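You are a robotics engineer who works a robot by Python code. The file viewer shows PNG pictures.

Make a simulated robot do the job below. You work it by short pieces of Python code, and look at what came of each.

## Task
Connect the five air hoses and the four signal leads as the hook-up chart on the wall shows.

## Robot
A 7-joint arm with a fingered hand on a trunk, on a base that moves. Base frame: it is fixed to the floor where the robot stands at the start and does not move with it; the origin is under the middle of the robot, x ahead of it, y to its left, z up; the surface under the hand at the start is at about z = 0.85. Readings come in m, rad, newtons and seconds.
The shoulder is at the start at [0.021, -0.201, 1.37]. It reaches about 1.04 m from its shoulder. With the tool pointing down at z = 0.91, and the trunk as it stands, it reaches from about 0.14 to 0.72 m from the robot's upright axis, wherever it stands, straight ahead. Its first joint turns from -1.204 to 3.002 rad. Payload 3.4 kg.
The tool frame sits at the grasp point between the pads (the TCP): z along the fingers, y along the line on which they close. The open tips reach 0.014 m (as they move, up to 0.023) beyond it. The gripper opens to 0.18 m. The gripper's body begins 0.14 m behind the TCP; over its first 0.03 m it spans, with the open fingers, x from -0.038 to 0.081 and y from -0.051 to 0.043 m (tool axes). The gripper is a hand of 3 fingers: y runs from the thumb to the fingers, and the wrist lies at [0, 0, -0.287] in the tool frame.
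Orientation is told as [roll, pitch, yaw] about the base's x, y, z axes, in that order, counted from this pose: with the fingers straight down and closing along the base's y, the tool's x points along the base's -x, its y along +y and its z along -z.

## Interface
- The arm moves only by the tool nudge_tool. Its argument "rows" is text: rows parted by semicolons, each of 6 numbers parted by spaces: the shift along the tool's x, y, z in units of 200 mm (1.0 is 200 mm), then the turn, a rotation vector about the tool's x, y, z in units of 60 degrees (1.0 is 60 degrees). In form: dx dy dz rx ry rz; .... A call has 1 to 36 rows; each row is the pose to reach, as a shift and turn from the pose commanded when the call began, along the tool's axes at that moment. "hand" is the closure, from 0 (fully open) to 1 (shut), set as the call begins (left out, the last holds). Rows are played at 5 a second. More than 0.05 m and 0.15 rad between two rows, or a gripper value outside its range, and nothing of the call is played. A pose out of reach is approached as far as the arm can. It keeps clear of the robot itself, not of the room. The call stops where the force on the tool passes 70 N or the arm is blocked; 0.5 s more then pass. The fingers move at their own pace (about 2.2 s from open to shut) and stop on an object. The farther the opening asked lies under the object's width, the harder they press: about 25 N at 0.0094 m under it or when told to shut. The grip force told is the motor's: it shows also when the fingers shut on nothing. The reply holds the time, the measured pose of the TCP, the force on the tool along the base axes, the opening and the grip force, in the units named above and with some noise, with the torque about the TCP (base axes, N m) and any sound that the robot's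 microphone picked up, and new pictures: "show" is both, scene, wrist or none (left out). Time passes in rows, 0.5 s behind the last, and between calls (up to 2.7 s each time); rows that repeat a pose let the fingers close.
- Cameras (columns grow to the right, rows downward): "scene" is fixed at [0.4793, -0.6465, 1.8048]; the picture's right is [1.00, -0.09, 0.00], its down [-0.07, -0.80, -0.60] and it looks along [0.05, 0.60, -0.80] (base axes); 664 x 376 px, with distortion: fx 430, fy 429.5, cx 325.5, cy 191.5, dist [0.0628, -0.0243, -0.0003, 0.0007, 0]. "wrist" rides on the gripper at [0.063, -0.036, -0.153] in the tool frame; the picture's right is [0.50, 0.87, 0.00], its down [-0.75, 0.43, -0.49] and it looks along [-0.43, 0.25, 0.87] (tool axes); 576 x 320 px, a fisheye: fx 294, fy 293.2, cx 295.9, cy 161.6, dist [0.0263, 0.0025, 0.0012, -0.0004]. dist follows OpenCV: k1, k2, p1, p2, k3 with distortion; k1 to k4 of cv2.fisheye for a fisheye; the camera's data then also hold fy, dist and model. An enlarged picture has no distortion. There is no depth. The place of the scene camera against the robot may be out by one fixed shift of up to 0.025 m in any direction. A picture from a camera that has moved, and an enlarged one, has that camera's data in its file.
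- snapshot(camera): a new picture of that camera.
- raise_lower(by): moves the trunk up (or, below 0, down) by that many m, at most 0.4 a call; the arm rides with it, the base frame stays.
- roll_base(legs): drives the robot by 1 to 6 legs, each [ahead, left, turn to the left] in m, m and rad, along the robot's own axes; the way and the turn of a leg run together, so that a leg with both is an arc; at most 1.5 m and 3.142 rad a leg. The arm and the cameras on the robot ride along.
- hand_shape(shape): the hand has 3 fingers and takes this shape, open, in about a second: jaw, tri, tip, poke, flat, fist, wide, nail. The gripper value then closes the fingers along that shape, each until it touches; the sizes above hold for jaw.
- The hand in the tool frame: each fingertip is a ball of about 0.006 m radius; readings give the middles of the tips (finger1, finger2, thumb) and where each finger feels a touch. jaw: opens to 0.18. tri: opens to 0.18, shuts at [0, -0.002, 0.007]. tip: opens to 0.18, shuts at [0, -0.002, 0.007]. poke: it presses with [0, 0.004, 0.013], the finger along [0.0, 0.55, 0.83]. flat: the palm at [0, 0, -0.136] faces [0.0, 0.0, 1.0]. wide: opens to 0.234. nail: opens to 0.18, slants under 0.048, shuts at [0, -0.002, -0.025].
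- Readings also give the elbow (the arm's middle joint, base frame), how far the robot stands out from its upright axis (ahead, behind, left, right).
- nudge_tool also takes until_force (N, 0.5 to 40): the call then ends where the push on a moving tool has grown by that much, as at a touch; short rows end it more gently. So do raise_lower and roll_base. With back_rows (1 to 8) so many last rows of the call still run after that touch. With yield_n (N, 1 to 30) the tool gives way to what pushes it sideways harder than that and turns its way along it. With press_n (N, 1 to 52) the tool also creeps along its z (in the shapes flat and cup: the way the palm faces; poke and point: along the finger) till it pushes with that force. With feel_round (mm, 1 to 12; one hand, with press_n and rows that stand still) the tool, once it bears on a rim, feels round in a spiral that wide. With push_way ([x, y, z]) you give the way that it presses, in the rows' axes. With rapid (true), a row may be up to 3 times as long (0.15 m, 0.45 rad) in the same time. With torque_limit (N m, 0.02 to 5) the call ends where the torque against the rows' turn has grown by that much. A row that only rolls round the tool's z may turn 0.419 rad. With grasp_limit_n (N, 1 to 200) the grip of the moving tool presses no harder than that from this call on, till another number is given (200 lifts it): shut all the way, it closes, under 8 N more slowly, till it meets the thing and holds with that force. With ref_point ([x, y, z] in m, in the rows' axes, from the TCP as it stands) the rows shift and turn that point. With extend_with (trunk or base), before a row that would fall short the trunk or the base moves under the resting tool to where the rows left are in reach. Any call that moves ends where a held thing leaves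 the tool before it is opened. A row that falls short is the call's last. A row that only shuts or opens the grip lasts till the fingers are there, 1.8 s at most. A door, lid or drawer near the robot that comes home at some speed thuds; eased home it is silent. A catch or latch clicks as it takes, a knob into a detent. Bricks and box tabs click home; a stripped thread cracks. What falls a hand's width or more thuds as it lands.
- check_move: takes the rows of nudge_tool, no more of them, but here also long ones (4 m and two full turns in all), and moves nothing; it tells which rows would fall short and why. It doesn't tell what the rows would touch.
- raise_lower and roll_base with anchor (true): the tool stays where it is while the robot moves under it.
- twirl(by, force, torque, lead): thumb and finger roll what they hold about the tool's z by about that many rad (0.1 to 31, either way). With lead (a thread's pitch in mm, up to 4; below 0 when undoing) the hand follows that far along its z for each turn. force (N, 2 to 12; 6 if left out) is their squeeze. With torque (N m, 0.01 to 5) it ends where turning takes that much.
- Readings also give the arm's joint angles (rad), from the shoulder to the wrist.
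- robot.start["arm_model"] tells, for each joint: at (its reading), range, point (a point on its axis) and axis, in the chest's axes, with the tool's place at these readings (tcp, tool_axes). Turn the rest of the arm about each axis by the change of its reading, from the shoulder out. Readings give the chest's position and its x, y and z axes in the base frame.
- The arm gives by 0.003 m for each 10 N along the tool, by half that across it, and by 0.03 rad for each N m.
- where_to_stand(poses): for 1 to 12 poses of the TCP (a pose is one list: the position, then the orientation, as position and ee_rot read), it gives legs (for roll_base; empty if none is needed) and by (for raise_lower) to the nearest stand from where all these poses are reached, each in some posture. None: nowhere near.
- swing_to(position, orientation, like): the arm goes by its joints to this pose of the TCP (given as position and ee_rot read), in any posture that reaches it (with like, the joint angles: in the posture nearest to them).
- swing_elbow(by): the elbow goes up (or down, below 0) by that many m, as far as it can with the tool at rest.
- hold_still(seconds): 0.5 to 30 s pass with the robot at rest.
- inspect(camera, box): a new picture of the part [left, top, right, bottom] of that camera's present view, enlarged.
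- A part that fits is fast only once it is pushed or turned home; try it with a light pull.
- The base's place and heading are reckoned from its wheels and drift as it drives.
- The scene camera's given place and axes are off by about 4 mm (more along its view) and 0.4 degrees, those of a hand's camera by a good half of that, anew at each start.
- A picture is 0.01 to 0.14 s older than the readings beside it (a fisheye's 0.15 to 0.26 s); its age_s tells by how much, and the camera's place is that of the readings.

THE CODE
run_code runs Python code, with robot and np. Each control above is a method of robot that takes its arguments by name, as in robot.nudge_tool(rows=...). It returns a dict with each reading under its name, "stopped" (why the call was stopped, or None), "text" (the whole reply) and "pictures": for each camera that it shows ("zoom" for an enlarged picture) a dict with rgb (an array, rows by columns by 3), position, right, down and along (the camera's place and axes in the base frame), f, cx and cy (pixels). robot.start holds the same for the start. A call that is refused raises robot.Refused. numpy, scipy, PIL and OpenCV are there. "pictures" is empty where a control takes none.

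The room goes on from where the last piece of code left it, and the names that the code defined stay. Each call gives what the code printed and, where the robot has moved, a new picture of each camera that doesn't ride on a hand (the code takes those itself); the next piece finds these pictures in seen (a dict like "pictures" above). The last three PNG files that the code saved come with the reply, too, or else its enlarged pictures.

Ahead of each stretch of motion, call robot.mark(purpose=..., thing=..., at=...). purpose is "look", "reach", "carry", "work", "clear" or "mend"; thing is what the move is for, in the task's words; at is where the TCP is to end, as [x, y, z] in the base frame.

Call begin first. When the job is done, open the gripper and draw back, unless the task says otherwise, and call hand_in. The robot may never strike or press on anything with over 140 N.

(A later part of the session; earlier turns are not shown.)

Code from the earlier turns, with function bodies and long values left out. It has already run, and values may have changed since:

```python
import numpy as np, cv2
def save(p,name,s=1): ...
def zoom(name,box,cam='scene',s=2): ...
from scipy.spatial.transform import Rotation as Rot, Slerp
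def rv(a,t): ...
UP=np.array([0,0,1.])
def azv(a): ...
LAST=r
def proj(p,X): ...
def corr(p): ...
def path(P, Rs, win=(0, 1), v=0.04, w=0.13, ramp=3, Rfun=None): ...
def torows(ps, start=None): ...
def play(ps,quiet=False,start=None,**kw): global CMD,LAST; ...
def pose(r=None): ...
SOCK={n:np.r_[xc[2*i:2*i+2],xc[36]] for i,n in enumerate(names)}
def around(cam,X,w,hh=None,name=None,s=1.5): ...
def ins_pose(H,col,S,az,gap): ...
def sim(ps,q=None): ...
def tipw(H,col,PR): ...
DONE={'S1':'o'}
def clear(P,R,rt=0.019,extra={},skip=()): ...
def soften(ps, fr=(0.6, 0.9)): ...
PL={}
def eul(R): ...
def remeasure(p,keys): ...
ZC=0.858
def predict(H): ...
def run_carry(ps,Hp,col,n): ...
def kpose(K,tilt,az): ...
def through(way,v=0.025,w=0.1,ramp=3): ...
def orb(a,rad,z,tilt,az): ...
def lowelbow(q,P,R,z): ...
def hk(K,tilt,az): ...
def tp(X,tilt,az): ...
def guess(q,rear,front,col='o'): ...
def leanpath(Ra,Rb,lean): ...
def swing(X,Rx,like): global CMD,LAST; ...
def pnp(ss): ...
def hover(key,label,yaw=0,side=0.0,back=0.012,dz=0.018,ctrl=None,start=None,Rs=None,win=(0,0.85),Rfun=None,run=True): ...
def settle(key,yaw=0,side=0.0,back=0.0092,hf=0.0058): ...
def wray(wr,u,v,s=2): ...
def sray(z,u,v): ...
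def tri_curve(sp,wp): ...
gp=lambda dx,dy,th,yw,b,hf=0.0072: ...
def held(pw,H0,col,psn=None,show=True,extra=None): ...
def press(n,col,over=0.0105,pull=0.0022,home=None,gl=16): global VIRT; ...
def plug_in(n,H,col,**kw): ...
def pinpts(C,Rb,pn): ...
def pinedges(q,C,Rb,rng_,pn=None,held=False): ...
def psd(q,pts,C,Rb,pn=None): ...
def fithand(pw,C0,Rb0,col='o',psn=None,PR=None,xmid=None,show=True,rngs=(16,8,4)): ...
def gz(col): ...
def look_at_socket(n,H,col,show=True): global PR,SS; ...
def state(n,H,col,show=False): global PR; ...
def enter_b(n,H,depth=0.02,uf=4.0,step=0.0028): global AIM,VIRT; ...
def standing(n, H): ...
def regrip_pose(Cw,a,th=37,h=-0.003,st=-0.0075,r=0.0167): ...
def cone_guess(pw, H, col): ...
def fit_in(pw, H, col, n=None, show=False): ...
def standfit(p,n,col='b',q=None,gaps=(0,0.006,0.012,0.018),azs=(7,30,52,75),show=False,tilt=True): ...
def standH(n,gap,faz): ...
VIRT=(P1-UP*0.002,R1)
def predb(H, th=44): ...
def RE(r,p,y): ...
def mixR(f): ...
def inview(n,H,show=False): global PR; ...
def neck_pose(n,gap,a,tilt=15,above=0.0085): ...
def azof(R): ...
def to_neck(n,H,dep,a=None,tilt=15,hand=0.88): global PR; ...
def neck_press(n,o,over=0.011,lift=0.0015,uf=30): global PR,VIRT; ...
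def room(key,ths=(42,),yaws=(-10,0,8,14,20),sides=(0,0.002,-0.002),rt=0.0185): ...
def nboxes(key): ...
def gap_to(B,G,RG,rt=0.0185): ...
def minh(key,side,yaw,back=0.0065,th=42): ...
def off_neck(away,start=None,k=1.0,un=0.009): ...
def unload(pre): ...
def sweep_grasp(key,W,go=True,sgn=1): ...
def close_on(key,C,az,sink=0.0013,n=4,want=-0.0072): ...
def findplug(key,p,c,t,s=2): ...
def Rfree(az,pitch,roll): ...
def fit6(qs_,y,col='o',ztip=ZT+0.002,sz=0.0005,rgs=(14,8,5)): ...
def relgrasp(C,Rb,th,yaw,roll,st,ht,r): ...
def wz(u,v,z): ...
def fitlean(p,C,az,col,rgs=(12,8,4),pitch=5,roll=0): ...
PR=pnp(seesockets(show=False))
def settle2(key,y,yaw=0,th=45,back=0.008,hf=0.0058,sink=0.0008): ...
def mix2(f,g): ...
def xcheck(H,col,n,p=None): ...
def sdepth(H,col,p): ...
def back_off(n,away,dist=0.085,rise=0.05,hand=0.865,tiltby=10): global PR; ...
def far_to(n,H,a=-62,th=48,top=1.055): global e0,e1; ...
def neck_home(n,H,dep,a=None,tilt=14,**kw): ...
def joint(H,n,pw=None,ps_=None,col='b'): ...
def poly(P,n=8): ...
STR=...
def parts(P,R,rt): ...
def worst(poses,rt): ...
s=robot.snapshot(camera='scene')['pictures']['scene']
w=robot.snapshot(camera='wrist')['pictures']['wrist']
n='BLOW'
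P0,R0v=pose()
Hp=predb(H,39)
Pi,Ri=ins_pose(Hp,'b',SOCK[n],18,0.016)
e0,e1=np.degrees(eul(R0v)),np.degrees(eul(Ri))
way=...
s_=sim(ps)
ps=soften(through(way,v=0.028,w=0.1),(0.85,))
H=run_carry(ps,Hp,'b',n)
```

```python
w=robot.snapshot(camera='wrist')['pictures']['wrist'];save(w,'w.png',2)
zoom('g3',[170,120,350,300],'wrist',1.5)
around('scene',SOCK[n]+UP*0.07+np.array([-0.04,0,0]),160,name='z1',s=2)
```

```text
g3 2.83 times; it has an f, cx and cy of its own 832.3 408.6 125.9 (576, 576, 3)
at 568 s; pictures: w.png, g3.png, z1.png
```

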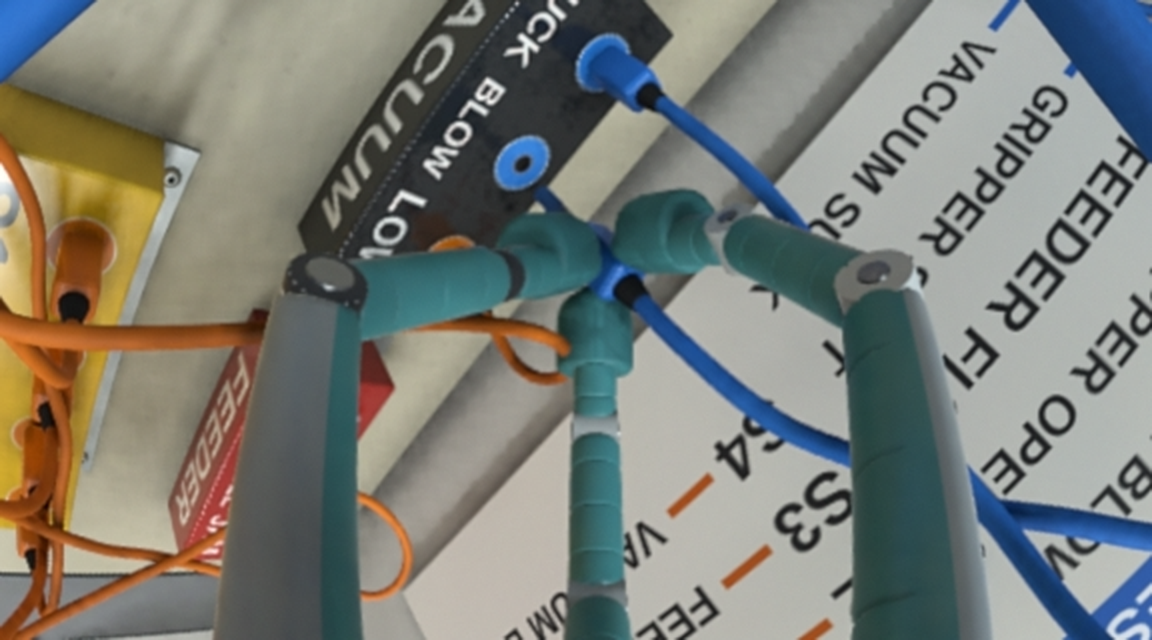

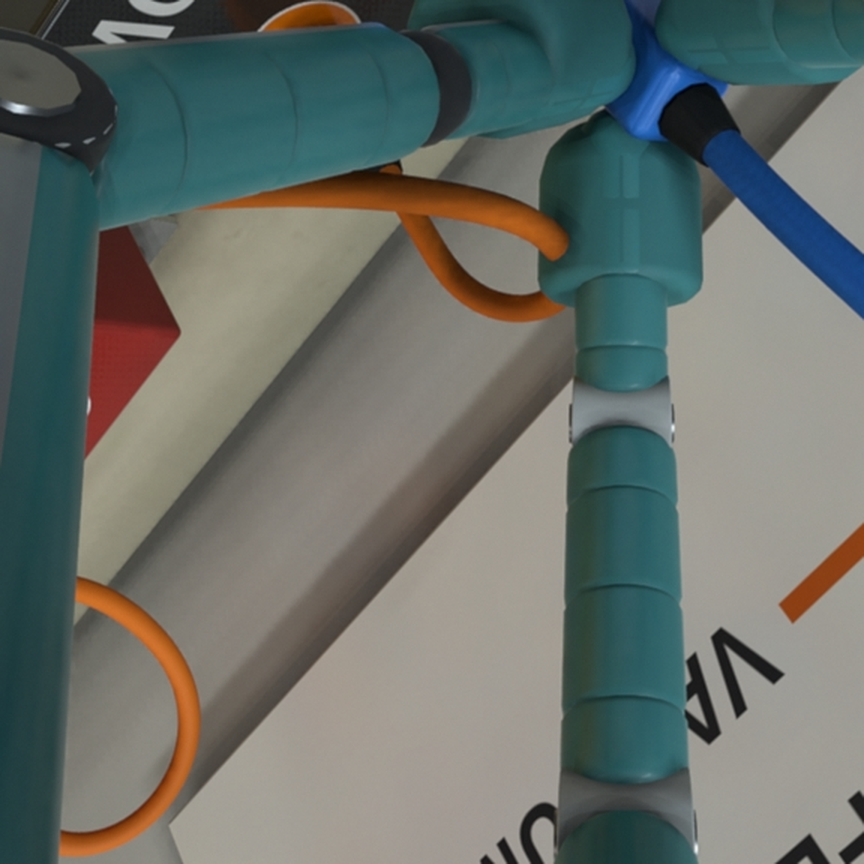

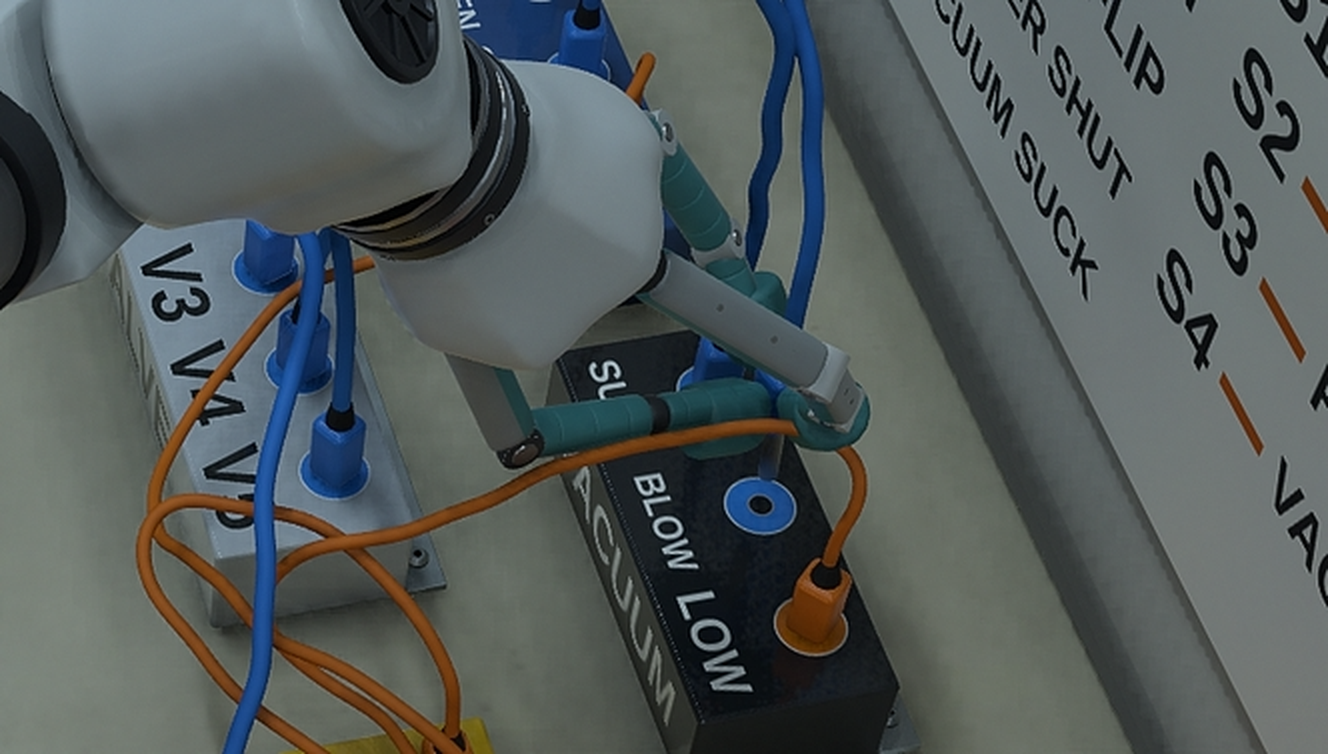

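```python
t,d=tipw(H,'b',PR);print(((t-SOCK[n])*1000).round(1),d.round(3))
Hj=joint(H,n)
tj,dj=tipw(Hj,'b',PR)
if np.linalg.norm(tj-t)<0.0015:
    H=(0.5*(H[0]+Hj[0]),Slerp([0,1],Rot.from_matrix([H[1],Hj[1]]))(0.5).as_matrix())
    r=enter_b(n,H,depth=0.018,uf=4.5);save(r['pictures']['wrist'],'w.png',1.5)
    H,dep=inview(n,H,True);around('scene',SOCK[n]+UP*0.05+np.array([-0.03,0,0]),130,name='z1',s=1.5)
```

```text
[-1.  -2.2 16.4] [ 0.044 -0.003 -0.999]
joint: dC [ 0.5 -0.2 -1.6] shift [-0.1 -0.2] tip-BLOW [-1.1 -2.1 17.6] dir [ 0.069 -0.006 -0.998] rms 0.73 [[31, 79, 32, 73], [3, 2, 0, 50]]
enter: force [0.6, 1.1, -0.3] heard None stopped stopped in row 10: the force on the tool changed by as much as was asked; the commanded pose now lies on the row's line, as far along as the tool got [[0.0116, 0.0039, 0.007], [-0.0098, 0.0049, 0.0066], [0.0006, -0.0064, 0.0058]]
pnp [-1.7 -0.6 -0.7 -1.2  2.4  1.8] rms 0.71 ['SUCK', 'BLOW', 'S1', 'S3', 'S4', 'FLIP'] dP [-1.4 -0.5 -0.5]
g2 5.07 times; it has an f, cx and cy of its own 1490.5 266.1 403.0 (576, 576, 3)
depth 14.5 body off [1.  0.3] dir [-0.032 -0.005 -0.999] tips [[-7.2, -10.2, 2.1], [-7.9, 11.2, 2.1], [-1.7, 0.5, 11.2]] rms 0.24 28 75 30
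at 571 s; pictures: scene, g2.png, ov.png, z1.png
```

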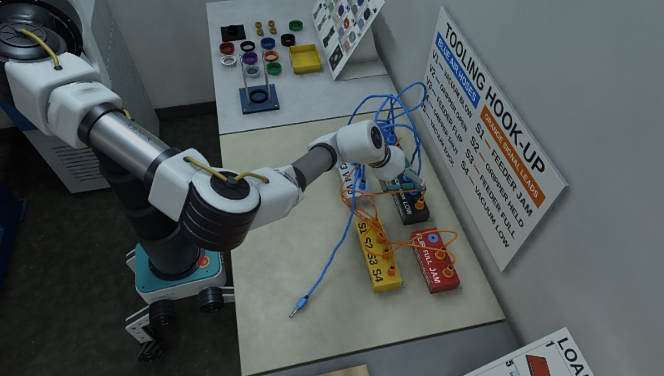

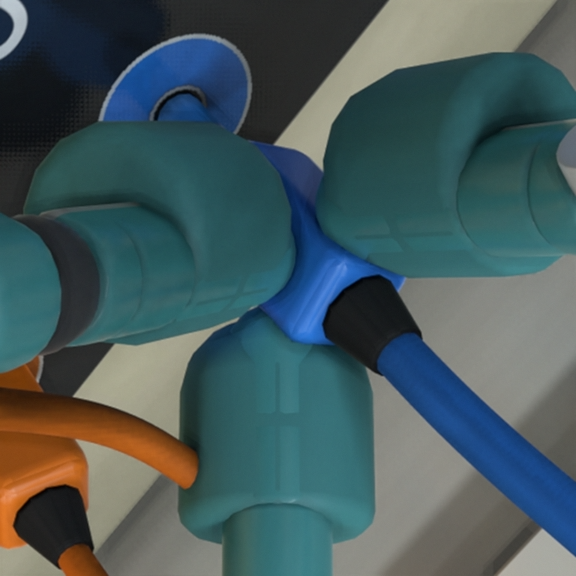

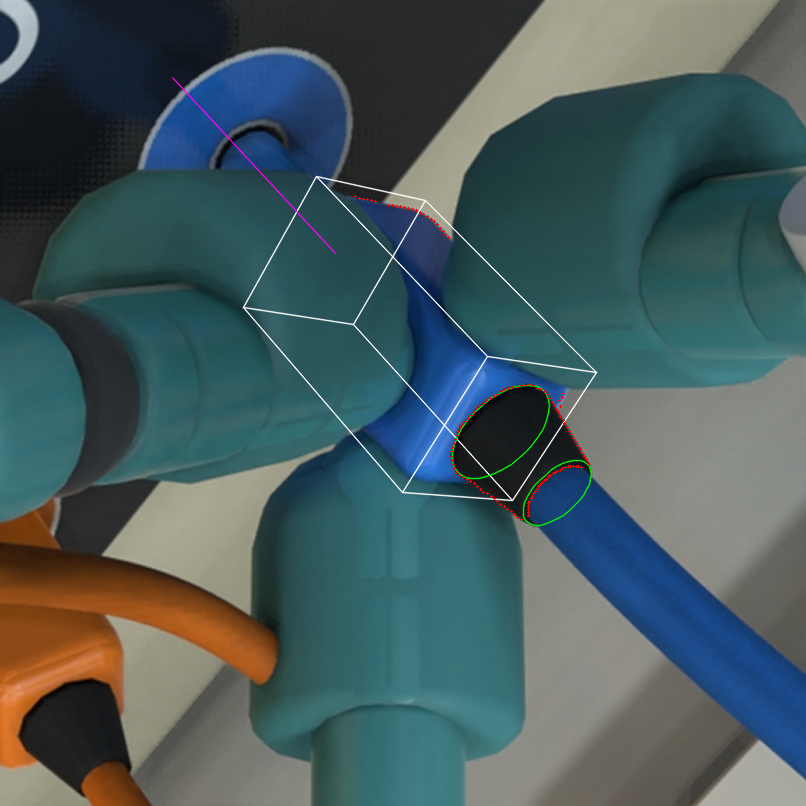

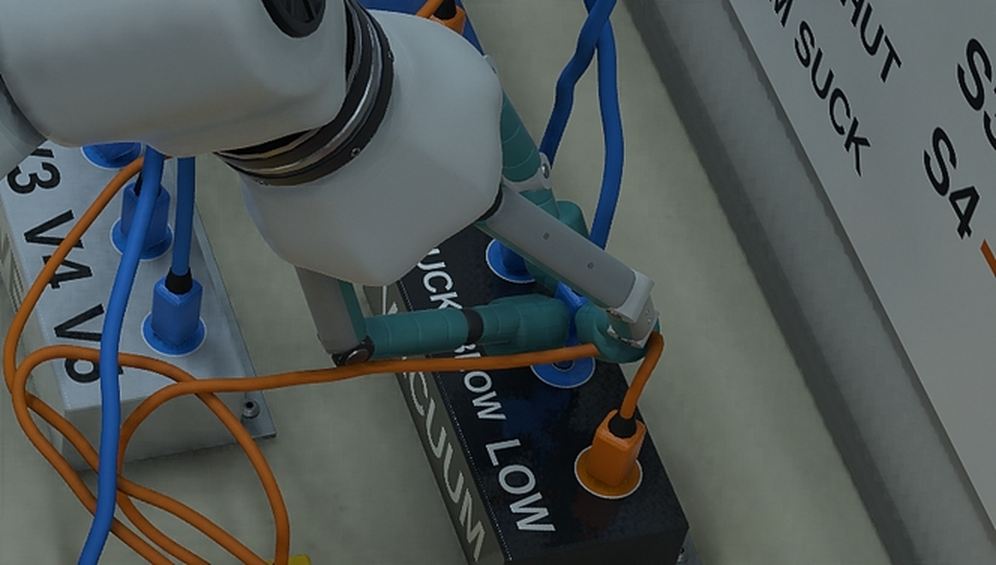

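```python
o=to_neck(n,H,dep,a=16,tilt=14);print(LAST.get('heard'))
around('scene',SOCK[n]+UP*0.05+np.array([-0.03,0,0]),130,name='z1',s=1.5)
w=robot.snapshot(camera='wrist')['pictures']['wrist'];save(w,'w.png',2)
```

```text
7 every row is in reach
 [ 1.45  0.7  -1.79  1.36  1.39 -1.05  0.63  0.    0.43 -0.19  1.33] (np.float64(12.3), 'plug LOW')
[-0.6, -0.7, -2.2] 0.0205 None None
drop FLIP 3.0
pnp [-1.9  1.   0.6 -0.3  0.7  0.1] rms 0.59 ['SUCK', 'BLOW', 'S1', 'S2', 'S3', 'S4'] dP [-0.3 -2.2 -0.3]
g2 4.64 times; it has an f, cx and cy of its own 1362.8 267.7 369.1 (576, 576, 3)
depth 14.9 body off [1.  0.8] dir [-0.037 -0.024 -0.999] tips [[-23.1, -13.5, -6.8], [-22.4, 15.7, -4.5], [-16.8, -0.5, 19.5]] rms 0.23 72 60 28
still to go [1.4 0.7 0.3]
None
at 573 s; pictures: scene, ov.png, z1.png, w.png
```

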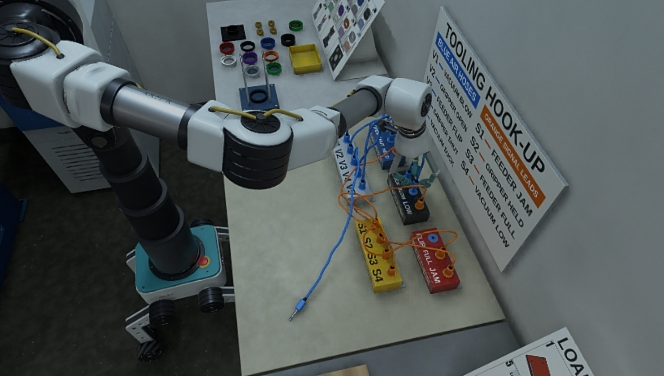

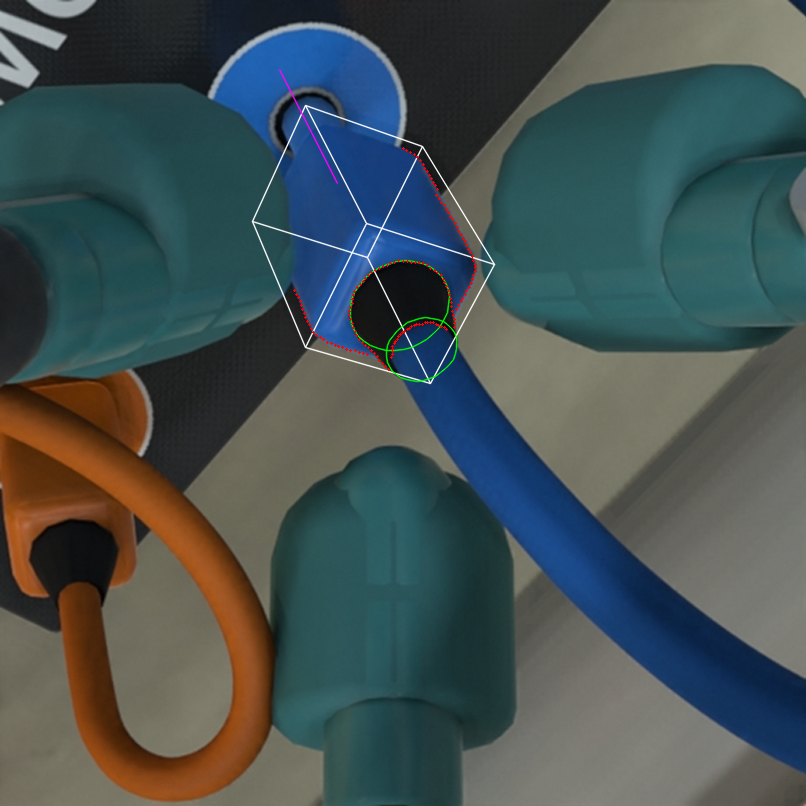

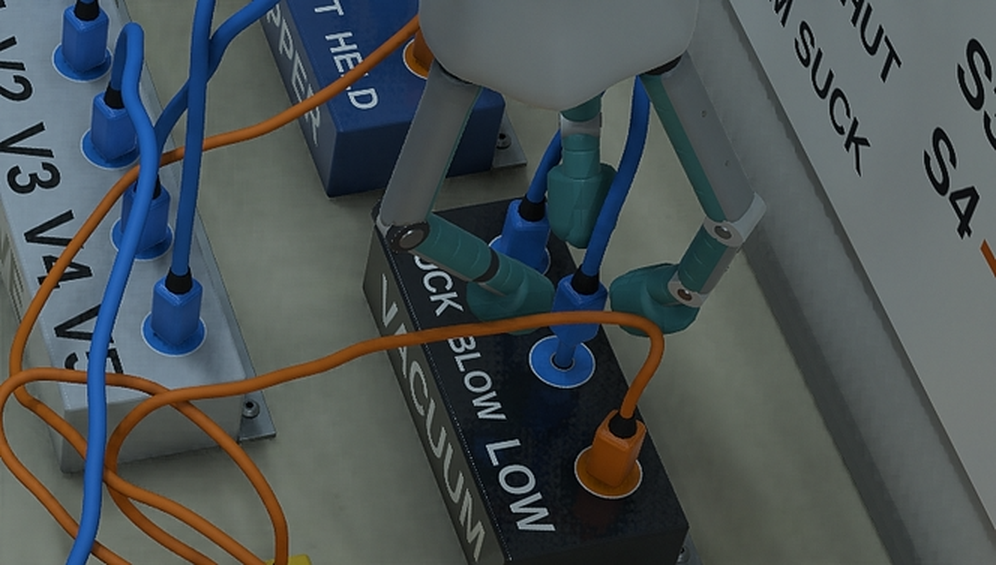

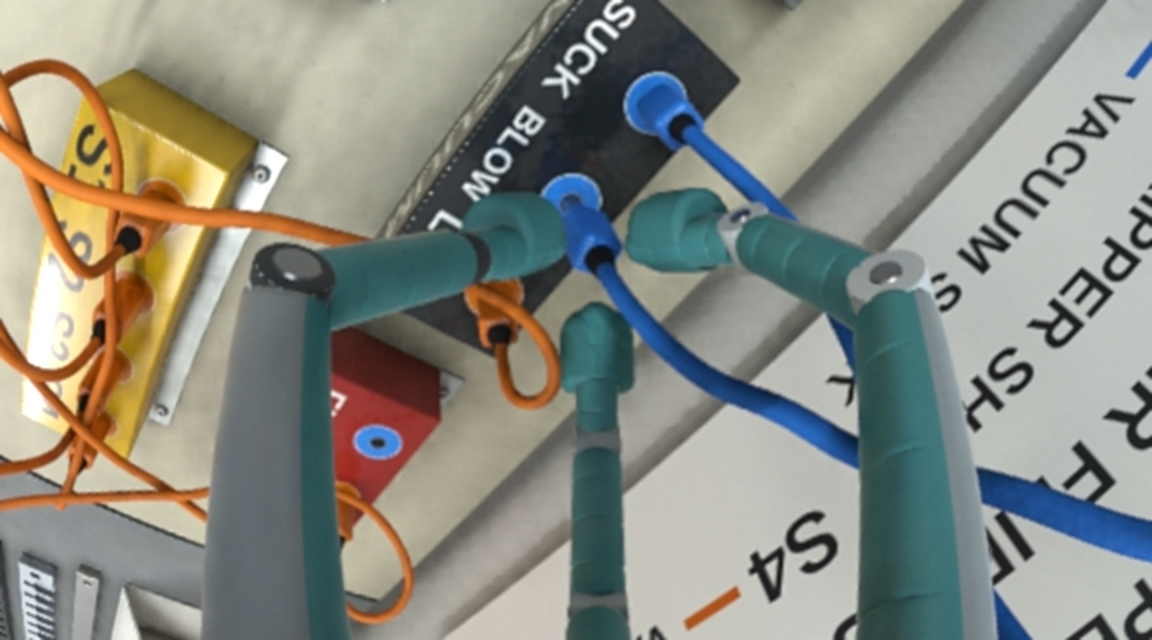

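```python
r=neck_press(n,o,lift=0.0012,over=0.012)
save(r['pictures']['wrist'],'w.png',2)
```

```text
force [-4.0, -2.7, 16.1] heard snap stopped None grip 14.8 [[0.0064, 0.0018, 0.0082], [-0.0074, 0.0054, 0.0066], [0.0009, -0.0058, 0.0069]]
pnp [-2.5 -0.3 -1.2 -1.4  0.1 -1.1] rms 0.86 ['SUCK', 'BLOW', 'LOW', 'S1', 'S2', 'S3', 'S4', 'FLIP'] dP [-2.3 -1.4  0.3]
tips over the block, mm 34.8
g2 5.61 times; it has an f, cx and cy of its own 1650.8 263.9 384.8 (576, 576, 3)
at 576 s; pictures: scene, g2.png, h2.png, w.png
```

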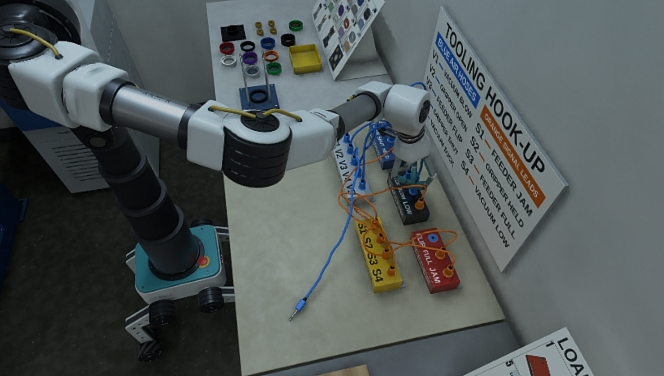

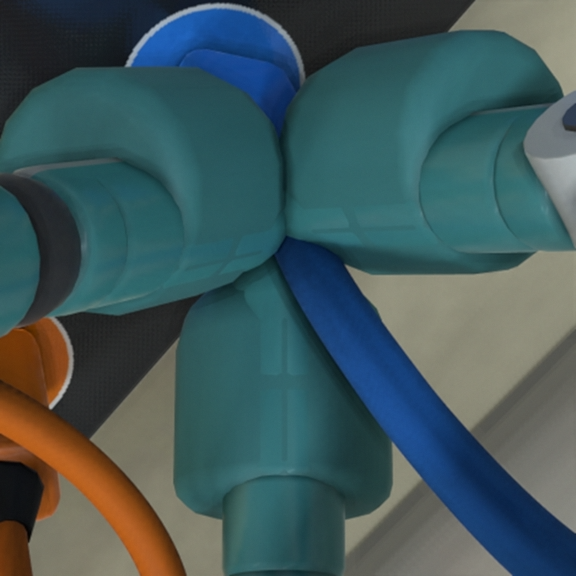

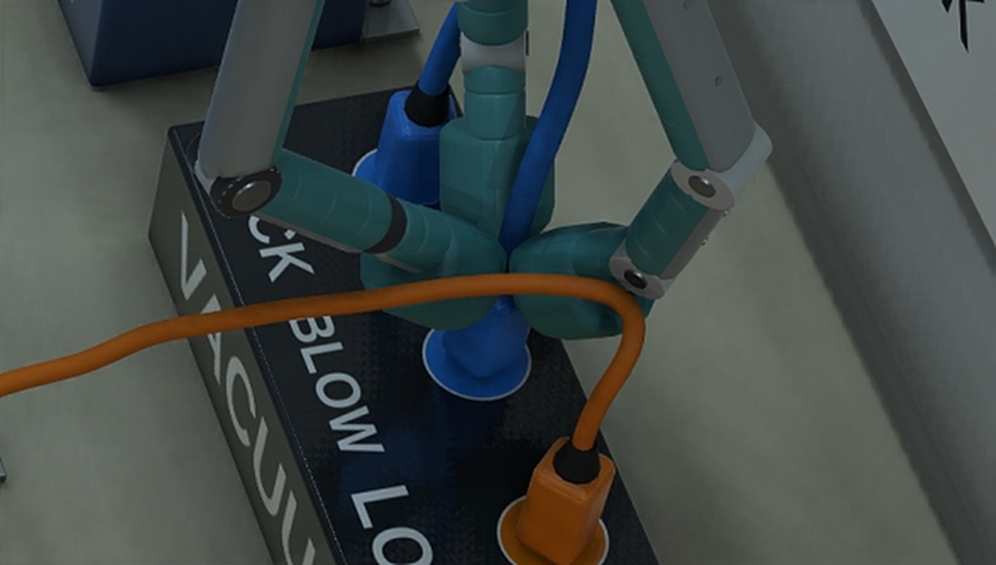

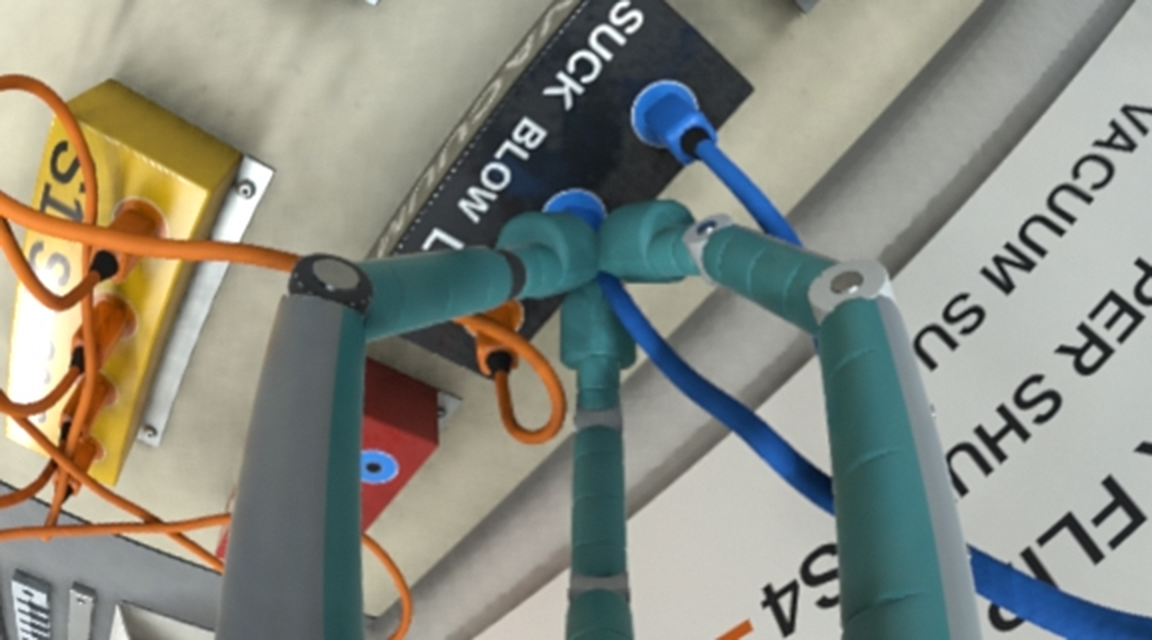

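```python
DONE[n]='b'
print(standfit(around('scene',SOCK[n]+UP*0.018,70),n,col='b',gaps=(0,0.004)))
P,R=PR;print(P,VIRT[0])
for away in (-160,-175,170):
    w_=azv(away);R2=rv(np.cross(UP,w_),np.radians(8))@R
    pp=path([P+UP*0.004,P+UP*0.03+w_*0.003,P+UP*0.075+w_*0.02,P+UP*0.125+w_*0.07],[R,R2],v=0.012,w=0.1,ramp=2)
    print(away,[worst([x],0.021) for x in pp])
p=around('scene',np.r_[PL['B3n'][0][:2],ZC],60,name='z2',s=1.5);remeasure(p,['B3n'])
```

```text
BLOW not seen
None
[0.7963 0.0244 0.9335] [0.7969 0.0244 0.9212]
-160 [{'LOW-f2': 7, 'LOW-th': 4, 'B5-f1': -11, 'B5-body': -1, 'B5-cam': -3}, {'LOW-f2': 5, 'LOW-th': 4, 'B5-f1': -10, 'B5-body': 0, 'B5-cam': -10}, {'LOW-f2': 4, 'LOW-th': 4, 'B5-f1': -6, 'B5-body': 2, 'B5-cam': -14}, {'LOW-f2': 5, 'LOW-th': 4, 'B5-f1': 1, 'B5-body': 6, 'B5-cam': -8}, {'LOW-f2': 7, 'LOW-th': 6, 'B5-f1': 8, 'B5-body': 11, 'B5-cam': 2}, {'LOW-th': 9, 'B5-f1': 7}, {'B5-f1': 5}, {'B5-f1': 4}, {'B5-f1': 3}, {'B5-f1': 1}, {'B5-f1': -1}, {'B5-f1': 2}, {'B5-f1': 4}]
-175 [{'LOW-f2': 7, 'LOW-th': 4, 'B5-f1': -10, 'B5-body': -1, 'B5-cam': -3}, {'LOW-f2': 6, 'LOW-th': 5, 'B5-f1': -11, 'B5-body': -2, 'B5-cam': -12}, {'LOW-f2': 5, 'LOW-th': 6, 'B5-f1': -5, 'B5-body': -1, 'B5-cam': -17}, {'LOW-f2': 7, 'LOW-th': 7, 'B5-f1': 1, 'B5-body': 0, 'B5-cam': -11}, {'LOW-f2': 9, 'LOW-th': 10, 'B5-f1': 3, 'B5-body': 4, 'B5-cam': 0}, {'B5-f1': 0, 'B5-body': 9, 'B5-cam': 11}, {'B5-f1': -3}, {'B5-f1': -5}, {'B5-f1': -8}, {'B5-f1': -11}, {'B5-f1': -9}, {'B5-f1': -7}, {'B5-f1': -8}]
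170 [{'LOW-f2': 7, 'LOW-th': 5, 'B5-f1': -10, 'B5-body': -2, 'B5-cam': -3}, {'LOW-f2': 6, 'LOW-th': 6, 'B5-f1': -12, 'B5-body': -4, 'B5-cam': -12}, {'LOW-f2': 7, 'LOW-th': 8, 'B5-f1': -6, 'B5-body': -5, 'B5-cam': -21}, {'LOW-f2': 9, 'LOW-th': 10, 'B5-f1': 0, 'B5-body': -5, 'B5-cam': -12}, {'B5-f1': -3, 'B5-body': -3, 'B5-cam': -1}, {'B5-f1': -7, 'B5-body': 1, 'B5-cam': 10}, {'B5-f1': -11, 'B5-body': 7}, {'B5-f1': -9}, {'B5-f1': -4}, {'B5-f1': 1}, {'B5-f1': 6}, {}, {'B5-f1': 12}]
B3n [ 0.4773 -0.2495] -129.7 0.57 98 moved [-2.9 -5.7]
at 576 s; pictures: z2.png
```

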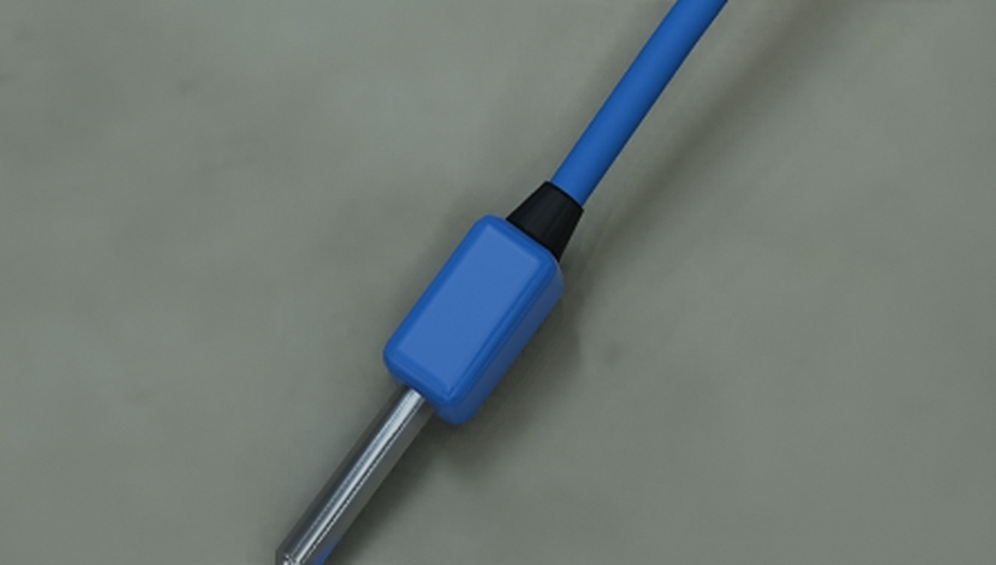

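```python
P,R=PR;w_=azv(-160);w2=azv(-150);R2=rv(UP,np.radians(4))@R
ps=[(VIRT[0]*0.35+P*0.65,R),(P+UP*0.003,R)]+path([P+UP*0.003,P+UP*0.03+w_*0.003,P+UP*0.075+w_*0.024,P+UP*0.115+w2*0.085],[R,R2],v=0.022,w=0.1,ramp=2)
print(len(ps),robot.check_move(rows=torows(ps,VIRT)[0])['text'][:22],worst(ps[3:],0.021))
robot.mark(purpose='clear',thing='air hose plug in BLOW',at=ps[-1][0].round(4).tolist())
r=play(ps,start=VIRT,hand=0.865,show='wrist',quiet=True);print(r['force'],r['width'],r.get('touch'),r.get('heard'),r['stopped']);save(r['pictures']['wrist'],'w.png',2)
around('scene',SOCK[n]+UP*0.05+np.array([-0.03,0,0]),170,name='z1',s=2)
print(standfit(around('scene',SOCK[n]+UP*0.018,70),n,col='b',gaps=(0,0.004)))
```

```text
10 every row is in reach
 {'LOW-f2': 3, 'LOW-th': 2, 'B5-f1': -5, 'B5-body': 0, 'B5-cam': -15}
[-0.1, -0.1, -1.9] 0.0245 None pop None
BLOW gap under plug mm 0.8 xy [ 0.2 -0. ] face az 24.1 edge pts 36
(array([0.7978, 0.0242, 0.9057]), array([[ 0.    ,  0.4091, -0.9125],
       [ 0.    , -0.9125, -0.4091],
       [-1.    ,  0.    ,  0.    ]]))
at 579 s; pictures: scene, w.png, z1.png
```

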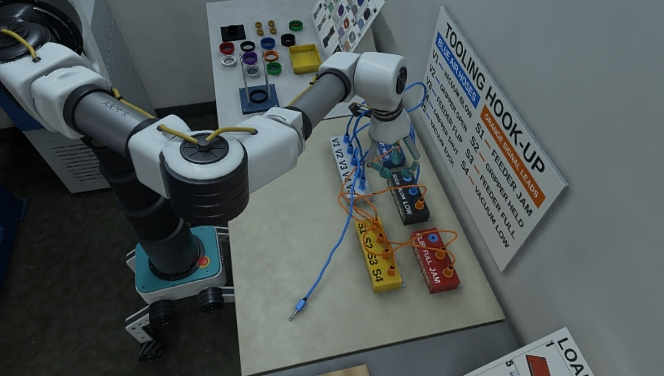

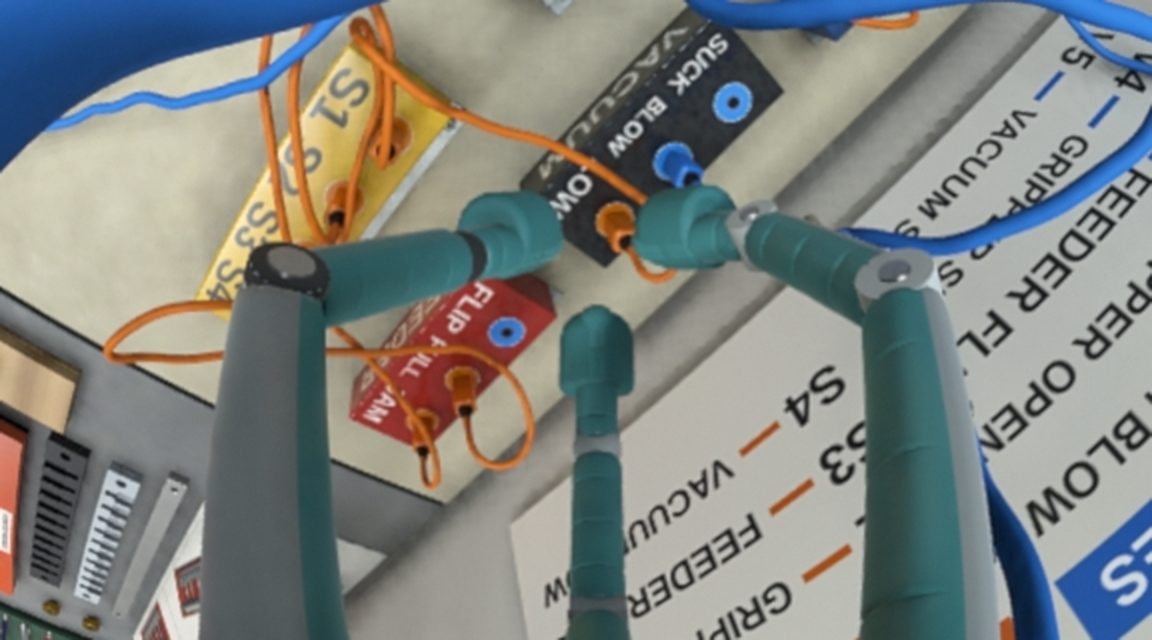

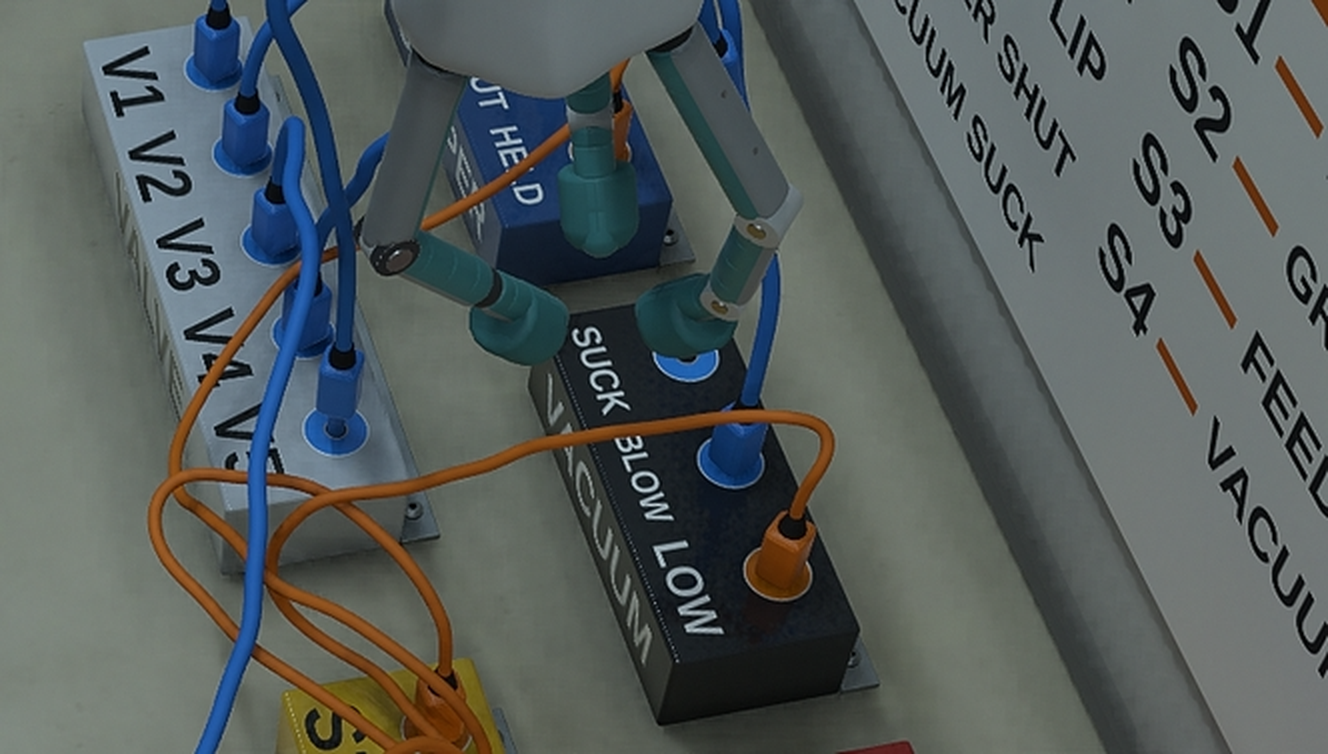

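```python
P,R=pose();print(P,np.degrees(eul(R)),P+R@np.array([0.063,-0.036,-0.153]))
around('scene',np.array([0.70,0.06,1.18]),200,name='z1',s=2)
around('scene',np.array([0.68,0.04,1.2]),90,name='z2',s=1.5)
w=robot.snapshot(camera='wrist')['pictures']['wrist'];save(w,'w.png',2)
for k in ('V5','SUCK'): DONE.pop(k,None)
print(DONE)
```

```text
[ 0.7237 -0.0173  1.0501] [ 14.4096  -0.2062 -70.068 ] [0.6334 0.0175 1.1891]
{'S1': 'o', 'S2': 'o', 'S3': 'o', 'S4': 'o', 'LOW': 'o', 'JAM': 'o', 'FULL': 'o', 'V4': 'b', 'HELD': 'o', 'SHUT': 'b', 'V3': 'b', 'V2': 'b', 'OPEN': 'b', 'V1': 'b', 'BLOW': 'b'}
at 579 s; pictures: z1.png, z2.png, w.png
```

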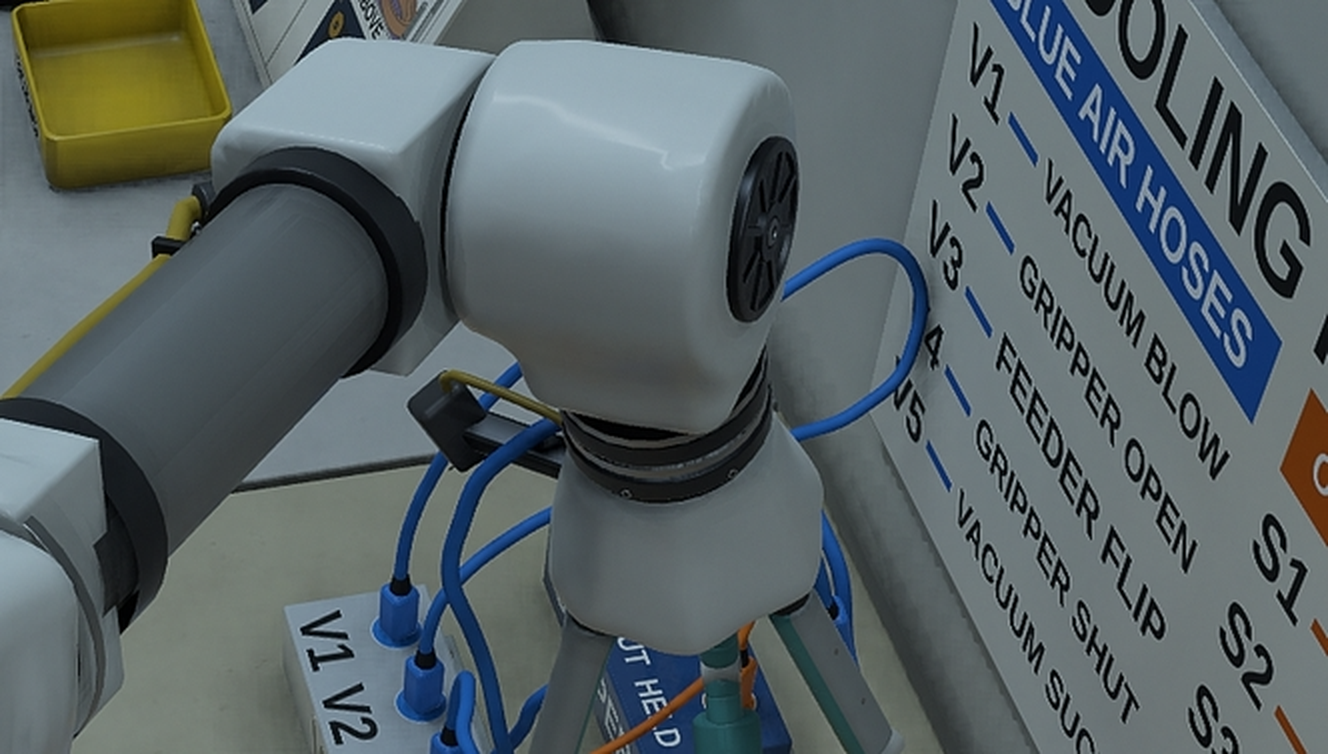

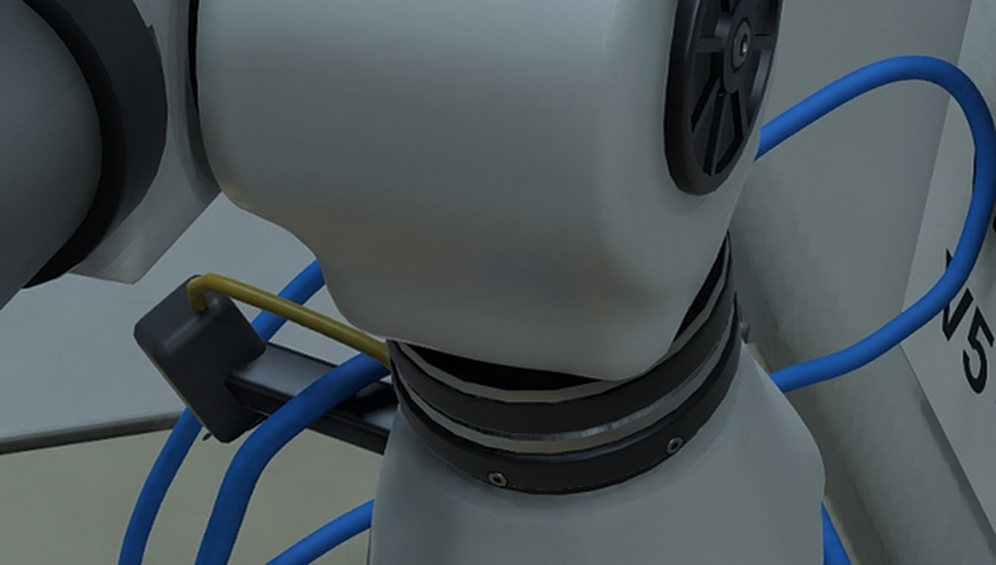

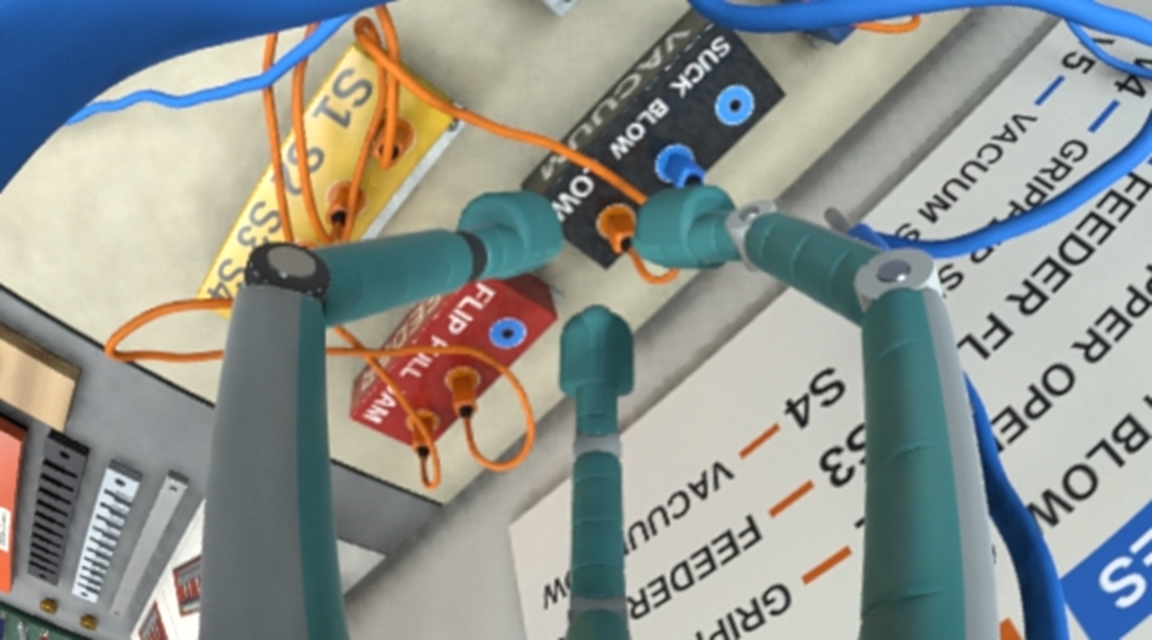

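```python
sc=robot.snapshot(camera='scene')['pictures']['scene'];q=corr(sc)
for k in SOCK: print(k,SOCK[k].round(3),proj(q,SOCK[k]+UP*0.03)[0].round(1))
zoom('z1',[385,110,455,190],'scene',2.2)
zoom('g3',[380,60,576,320],'wrist',1.6)
around('scene',np.array([0.66,0.06,0.98]),120,name='z2',s=1.5)
print(standfit(around('scene',SOCK['V5']+UP*0.03,70),'V5',col='b',gaps=(0.008,0.012,0.016,0.02)))
```

```text
V1 [0.643 0.225 0.892] [346.8 133.6]
V2 [0.649 0.182 0.892] [350.5 144.6]
V3 [0.654 0.138 0.892] [354.4 156. ]
V4 [0.659 0.095 0.892] [358.5 167.9]
OPEN [0.769 0.264 0.892] [387.6 120.9]
SHUT [0.775 0.217 0.892] [392.5 132.3]
HELD [0.78  0.17  0.892] [397.6 144.3]
V5 [0.664 0.051 0.892] [362.8 180.4]
SUCK [0.792 0.072 0.892] [409.  170.7]
BLOW [0.798 0.024 0.892] [415.  184.5]
LOW [ 0.803 -0.023  0.892] [421.3 198.9]
S1 [ 0.678 -0.073  0.892] [376.2 219.3]
S2 [ 0.683 -0.117  0.892] [381.3 234.3]
S3 [ 0.689 -0.161  0.892] [386.7 250.1]
S4 [ 0.694 -0.204  0.892] [392.4 266.7]
FLIP [ 0.815 -0.121  0.892] [435.4 231.4]
FULL [ 0.82  -0.169  0.892] [442.9 248.5]
JAM [ 0.826 -0.216  0.892] [450.9 266.6]
z1 4.72 times; it has an f, cx and cy of its own 2028.7 -111.4 383.5 (377, 664, 3)
g3 1.40 times; it has an f, cx and cy of its own 413.0 -93.1 212.7 (576, 576, 3)
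V5 gap under plug mm 13.2 xy [-0.5  0. ] face az -22.7 edge pts 83
(array([0.6633, 0.0511, 0.9181]), array([[ 0.    , -0.386 , -0.9225],
       [ 0.    , -0.9225,  0.386 ],
       [-1.    ,  0.    ,  0.    ]]))
at 579 s; pictures: z1.png, g3.png, z2.png
```

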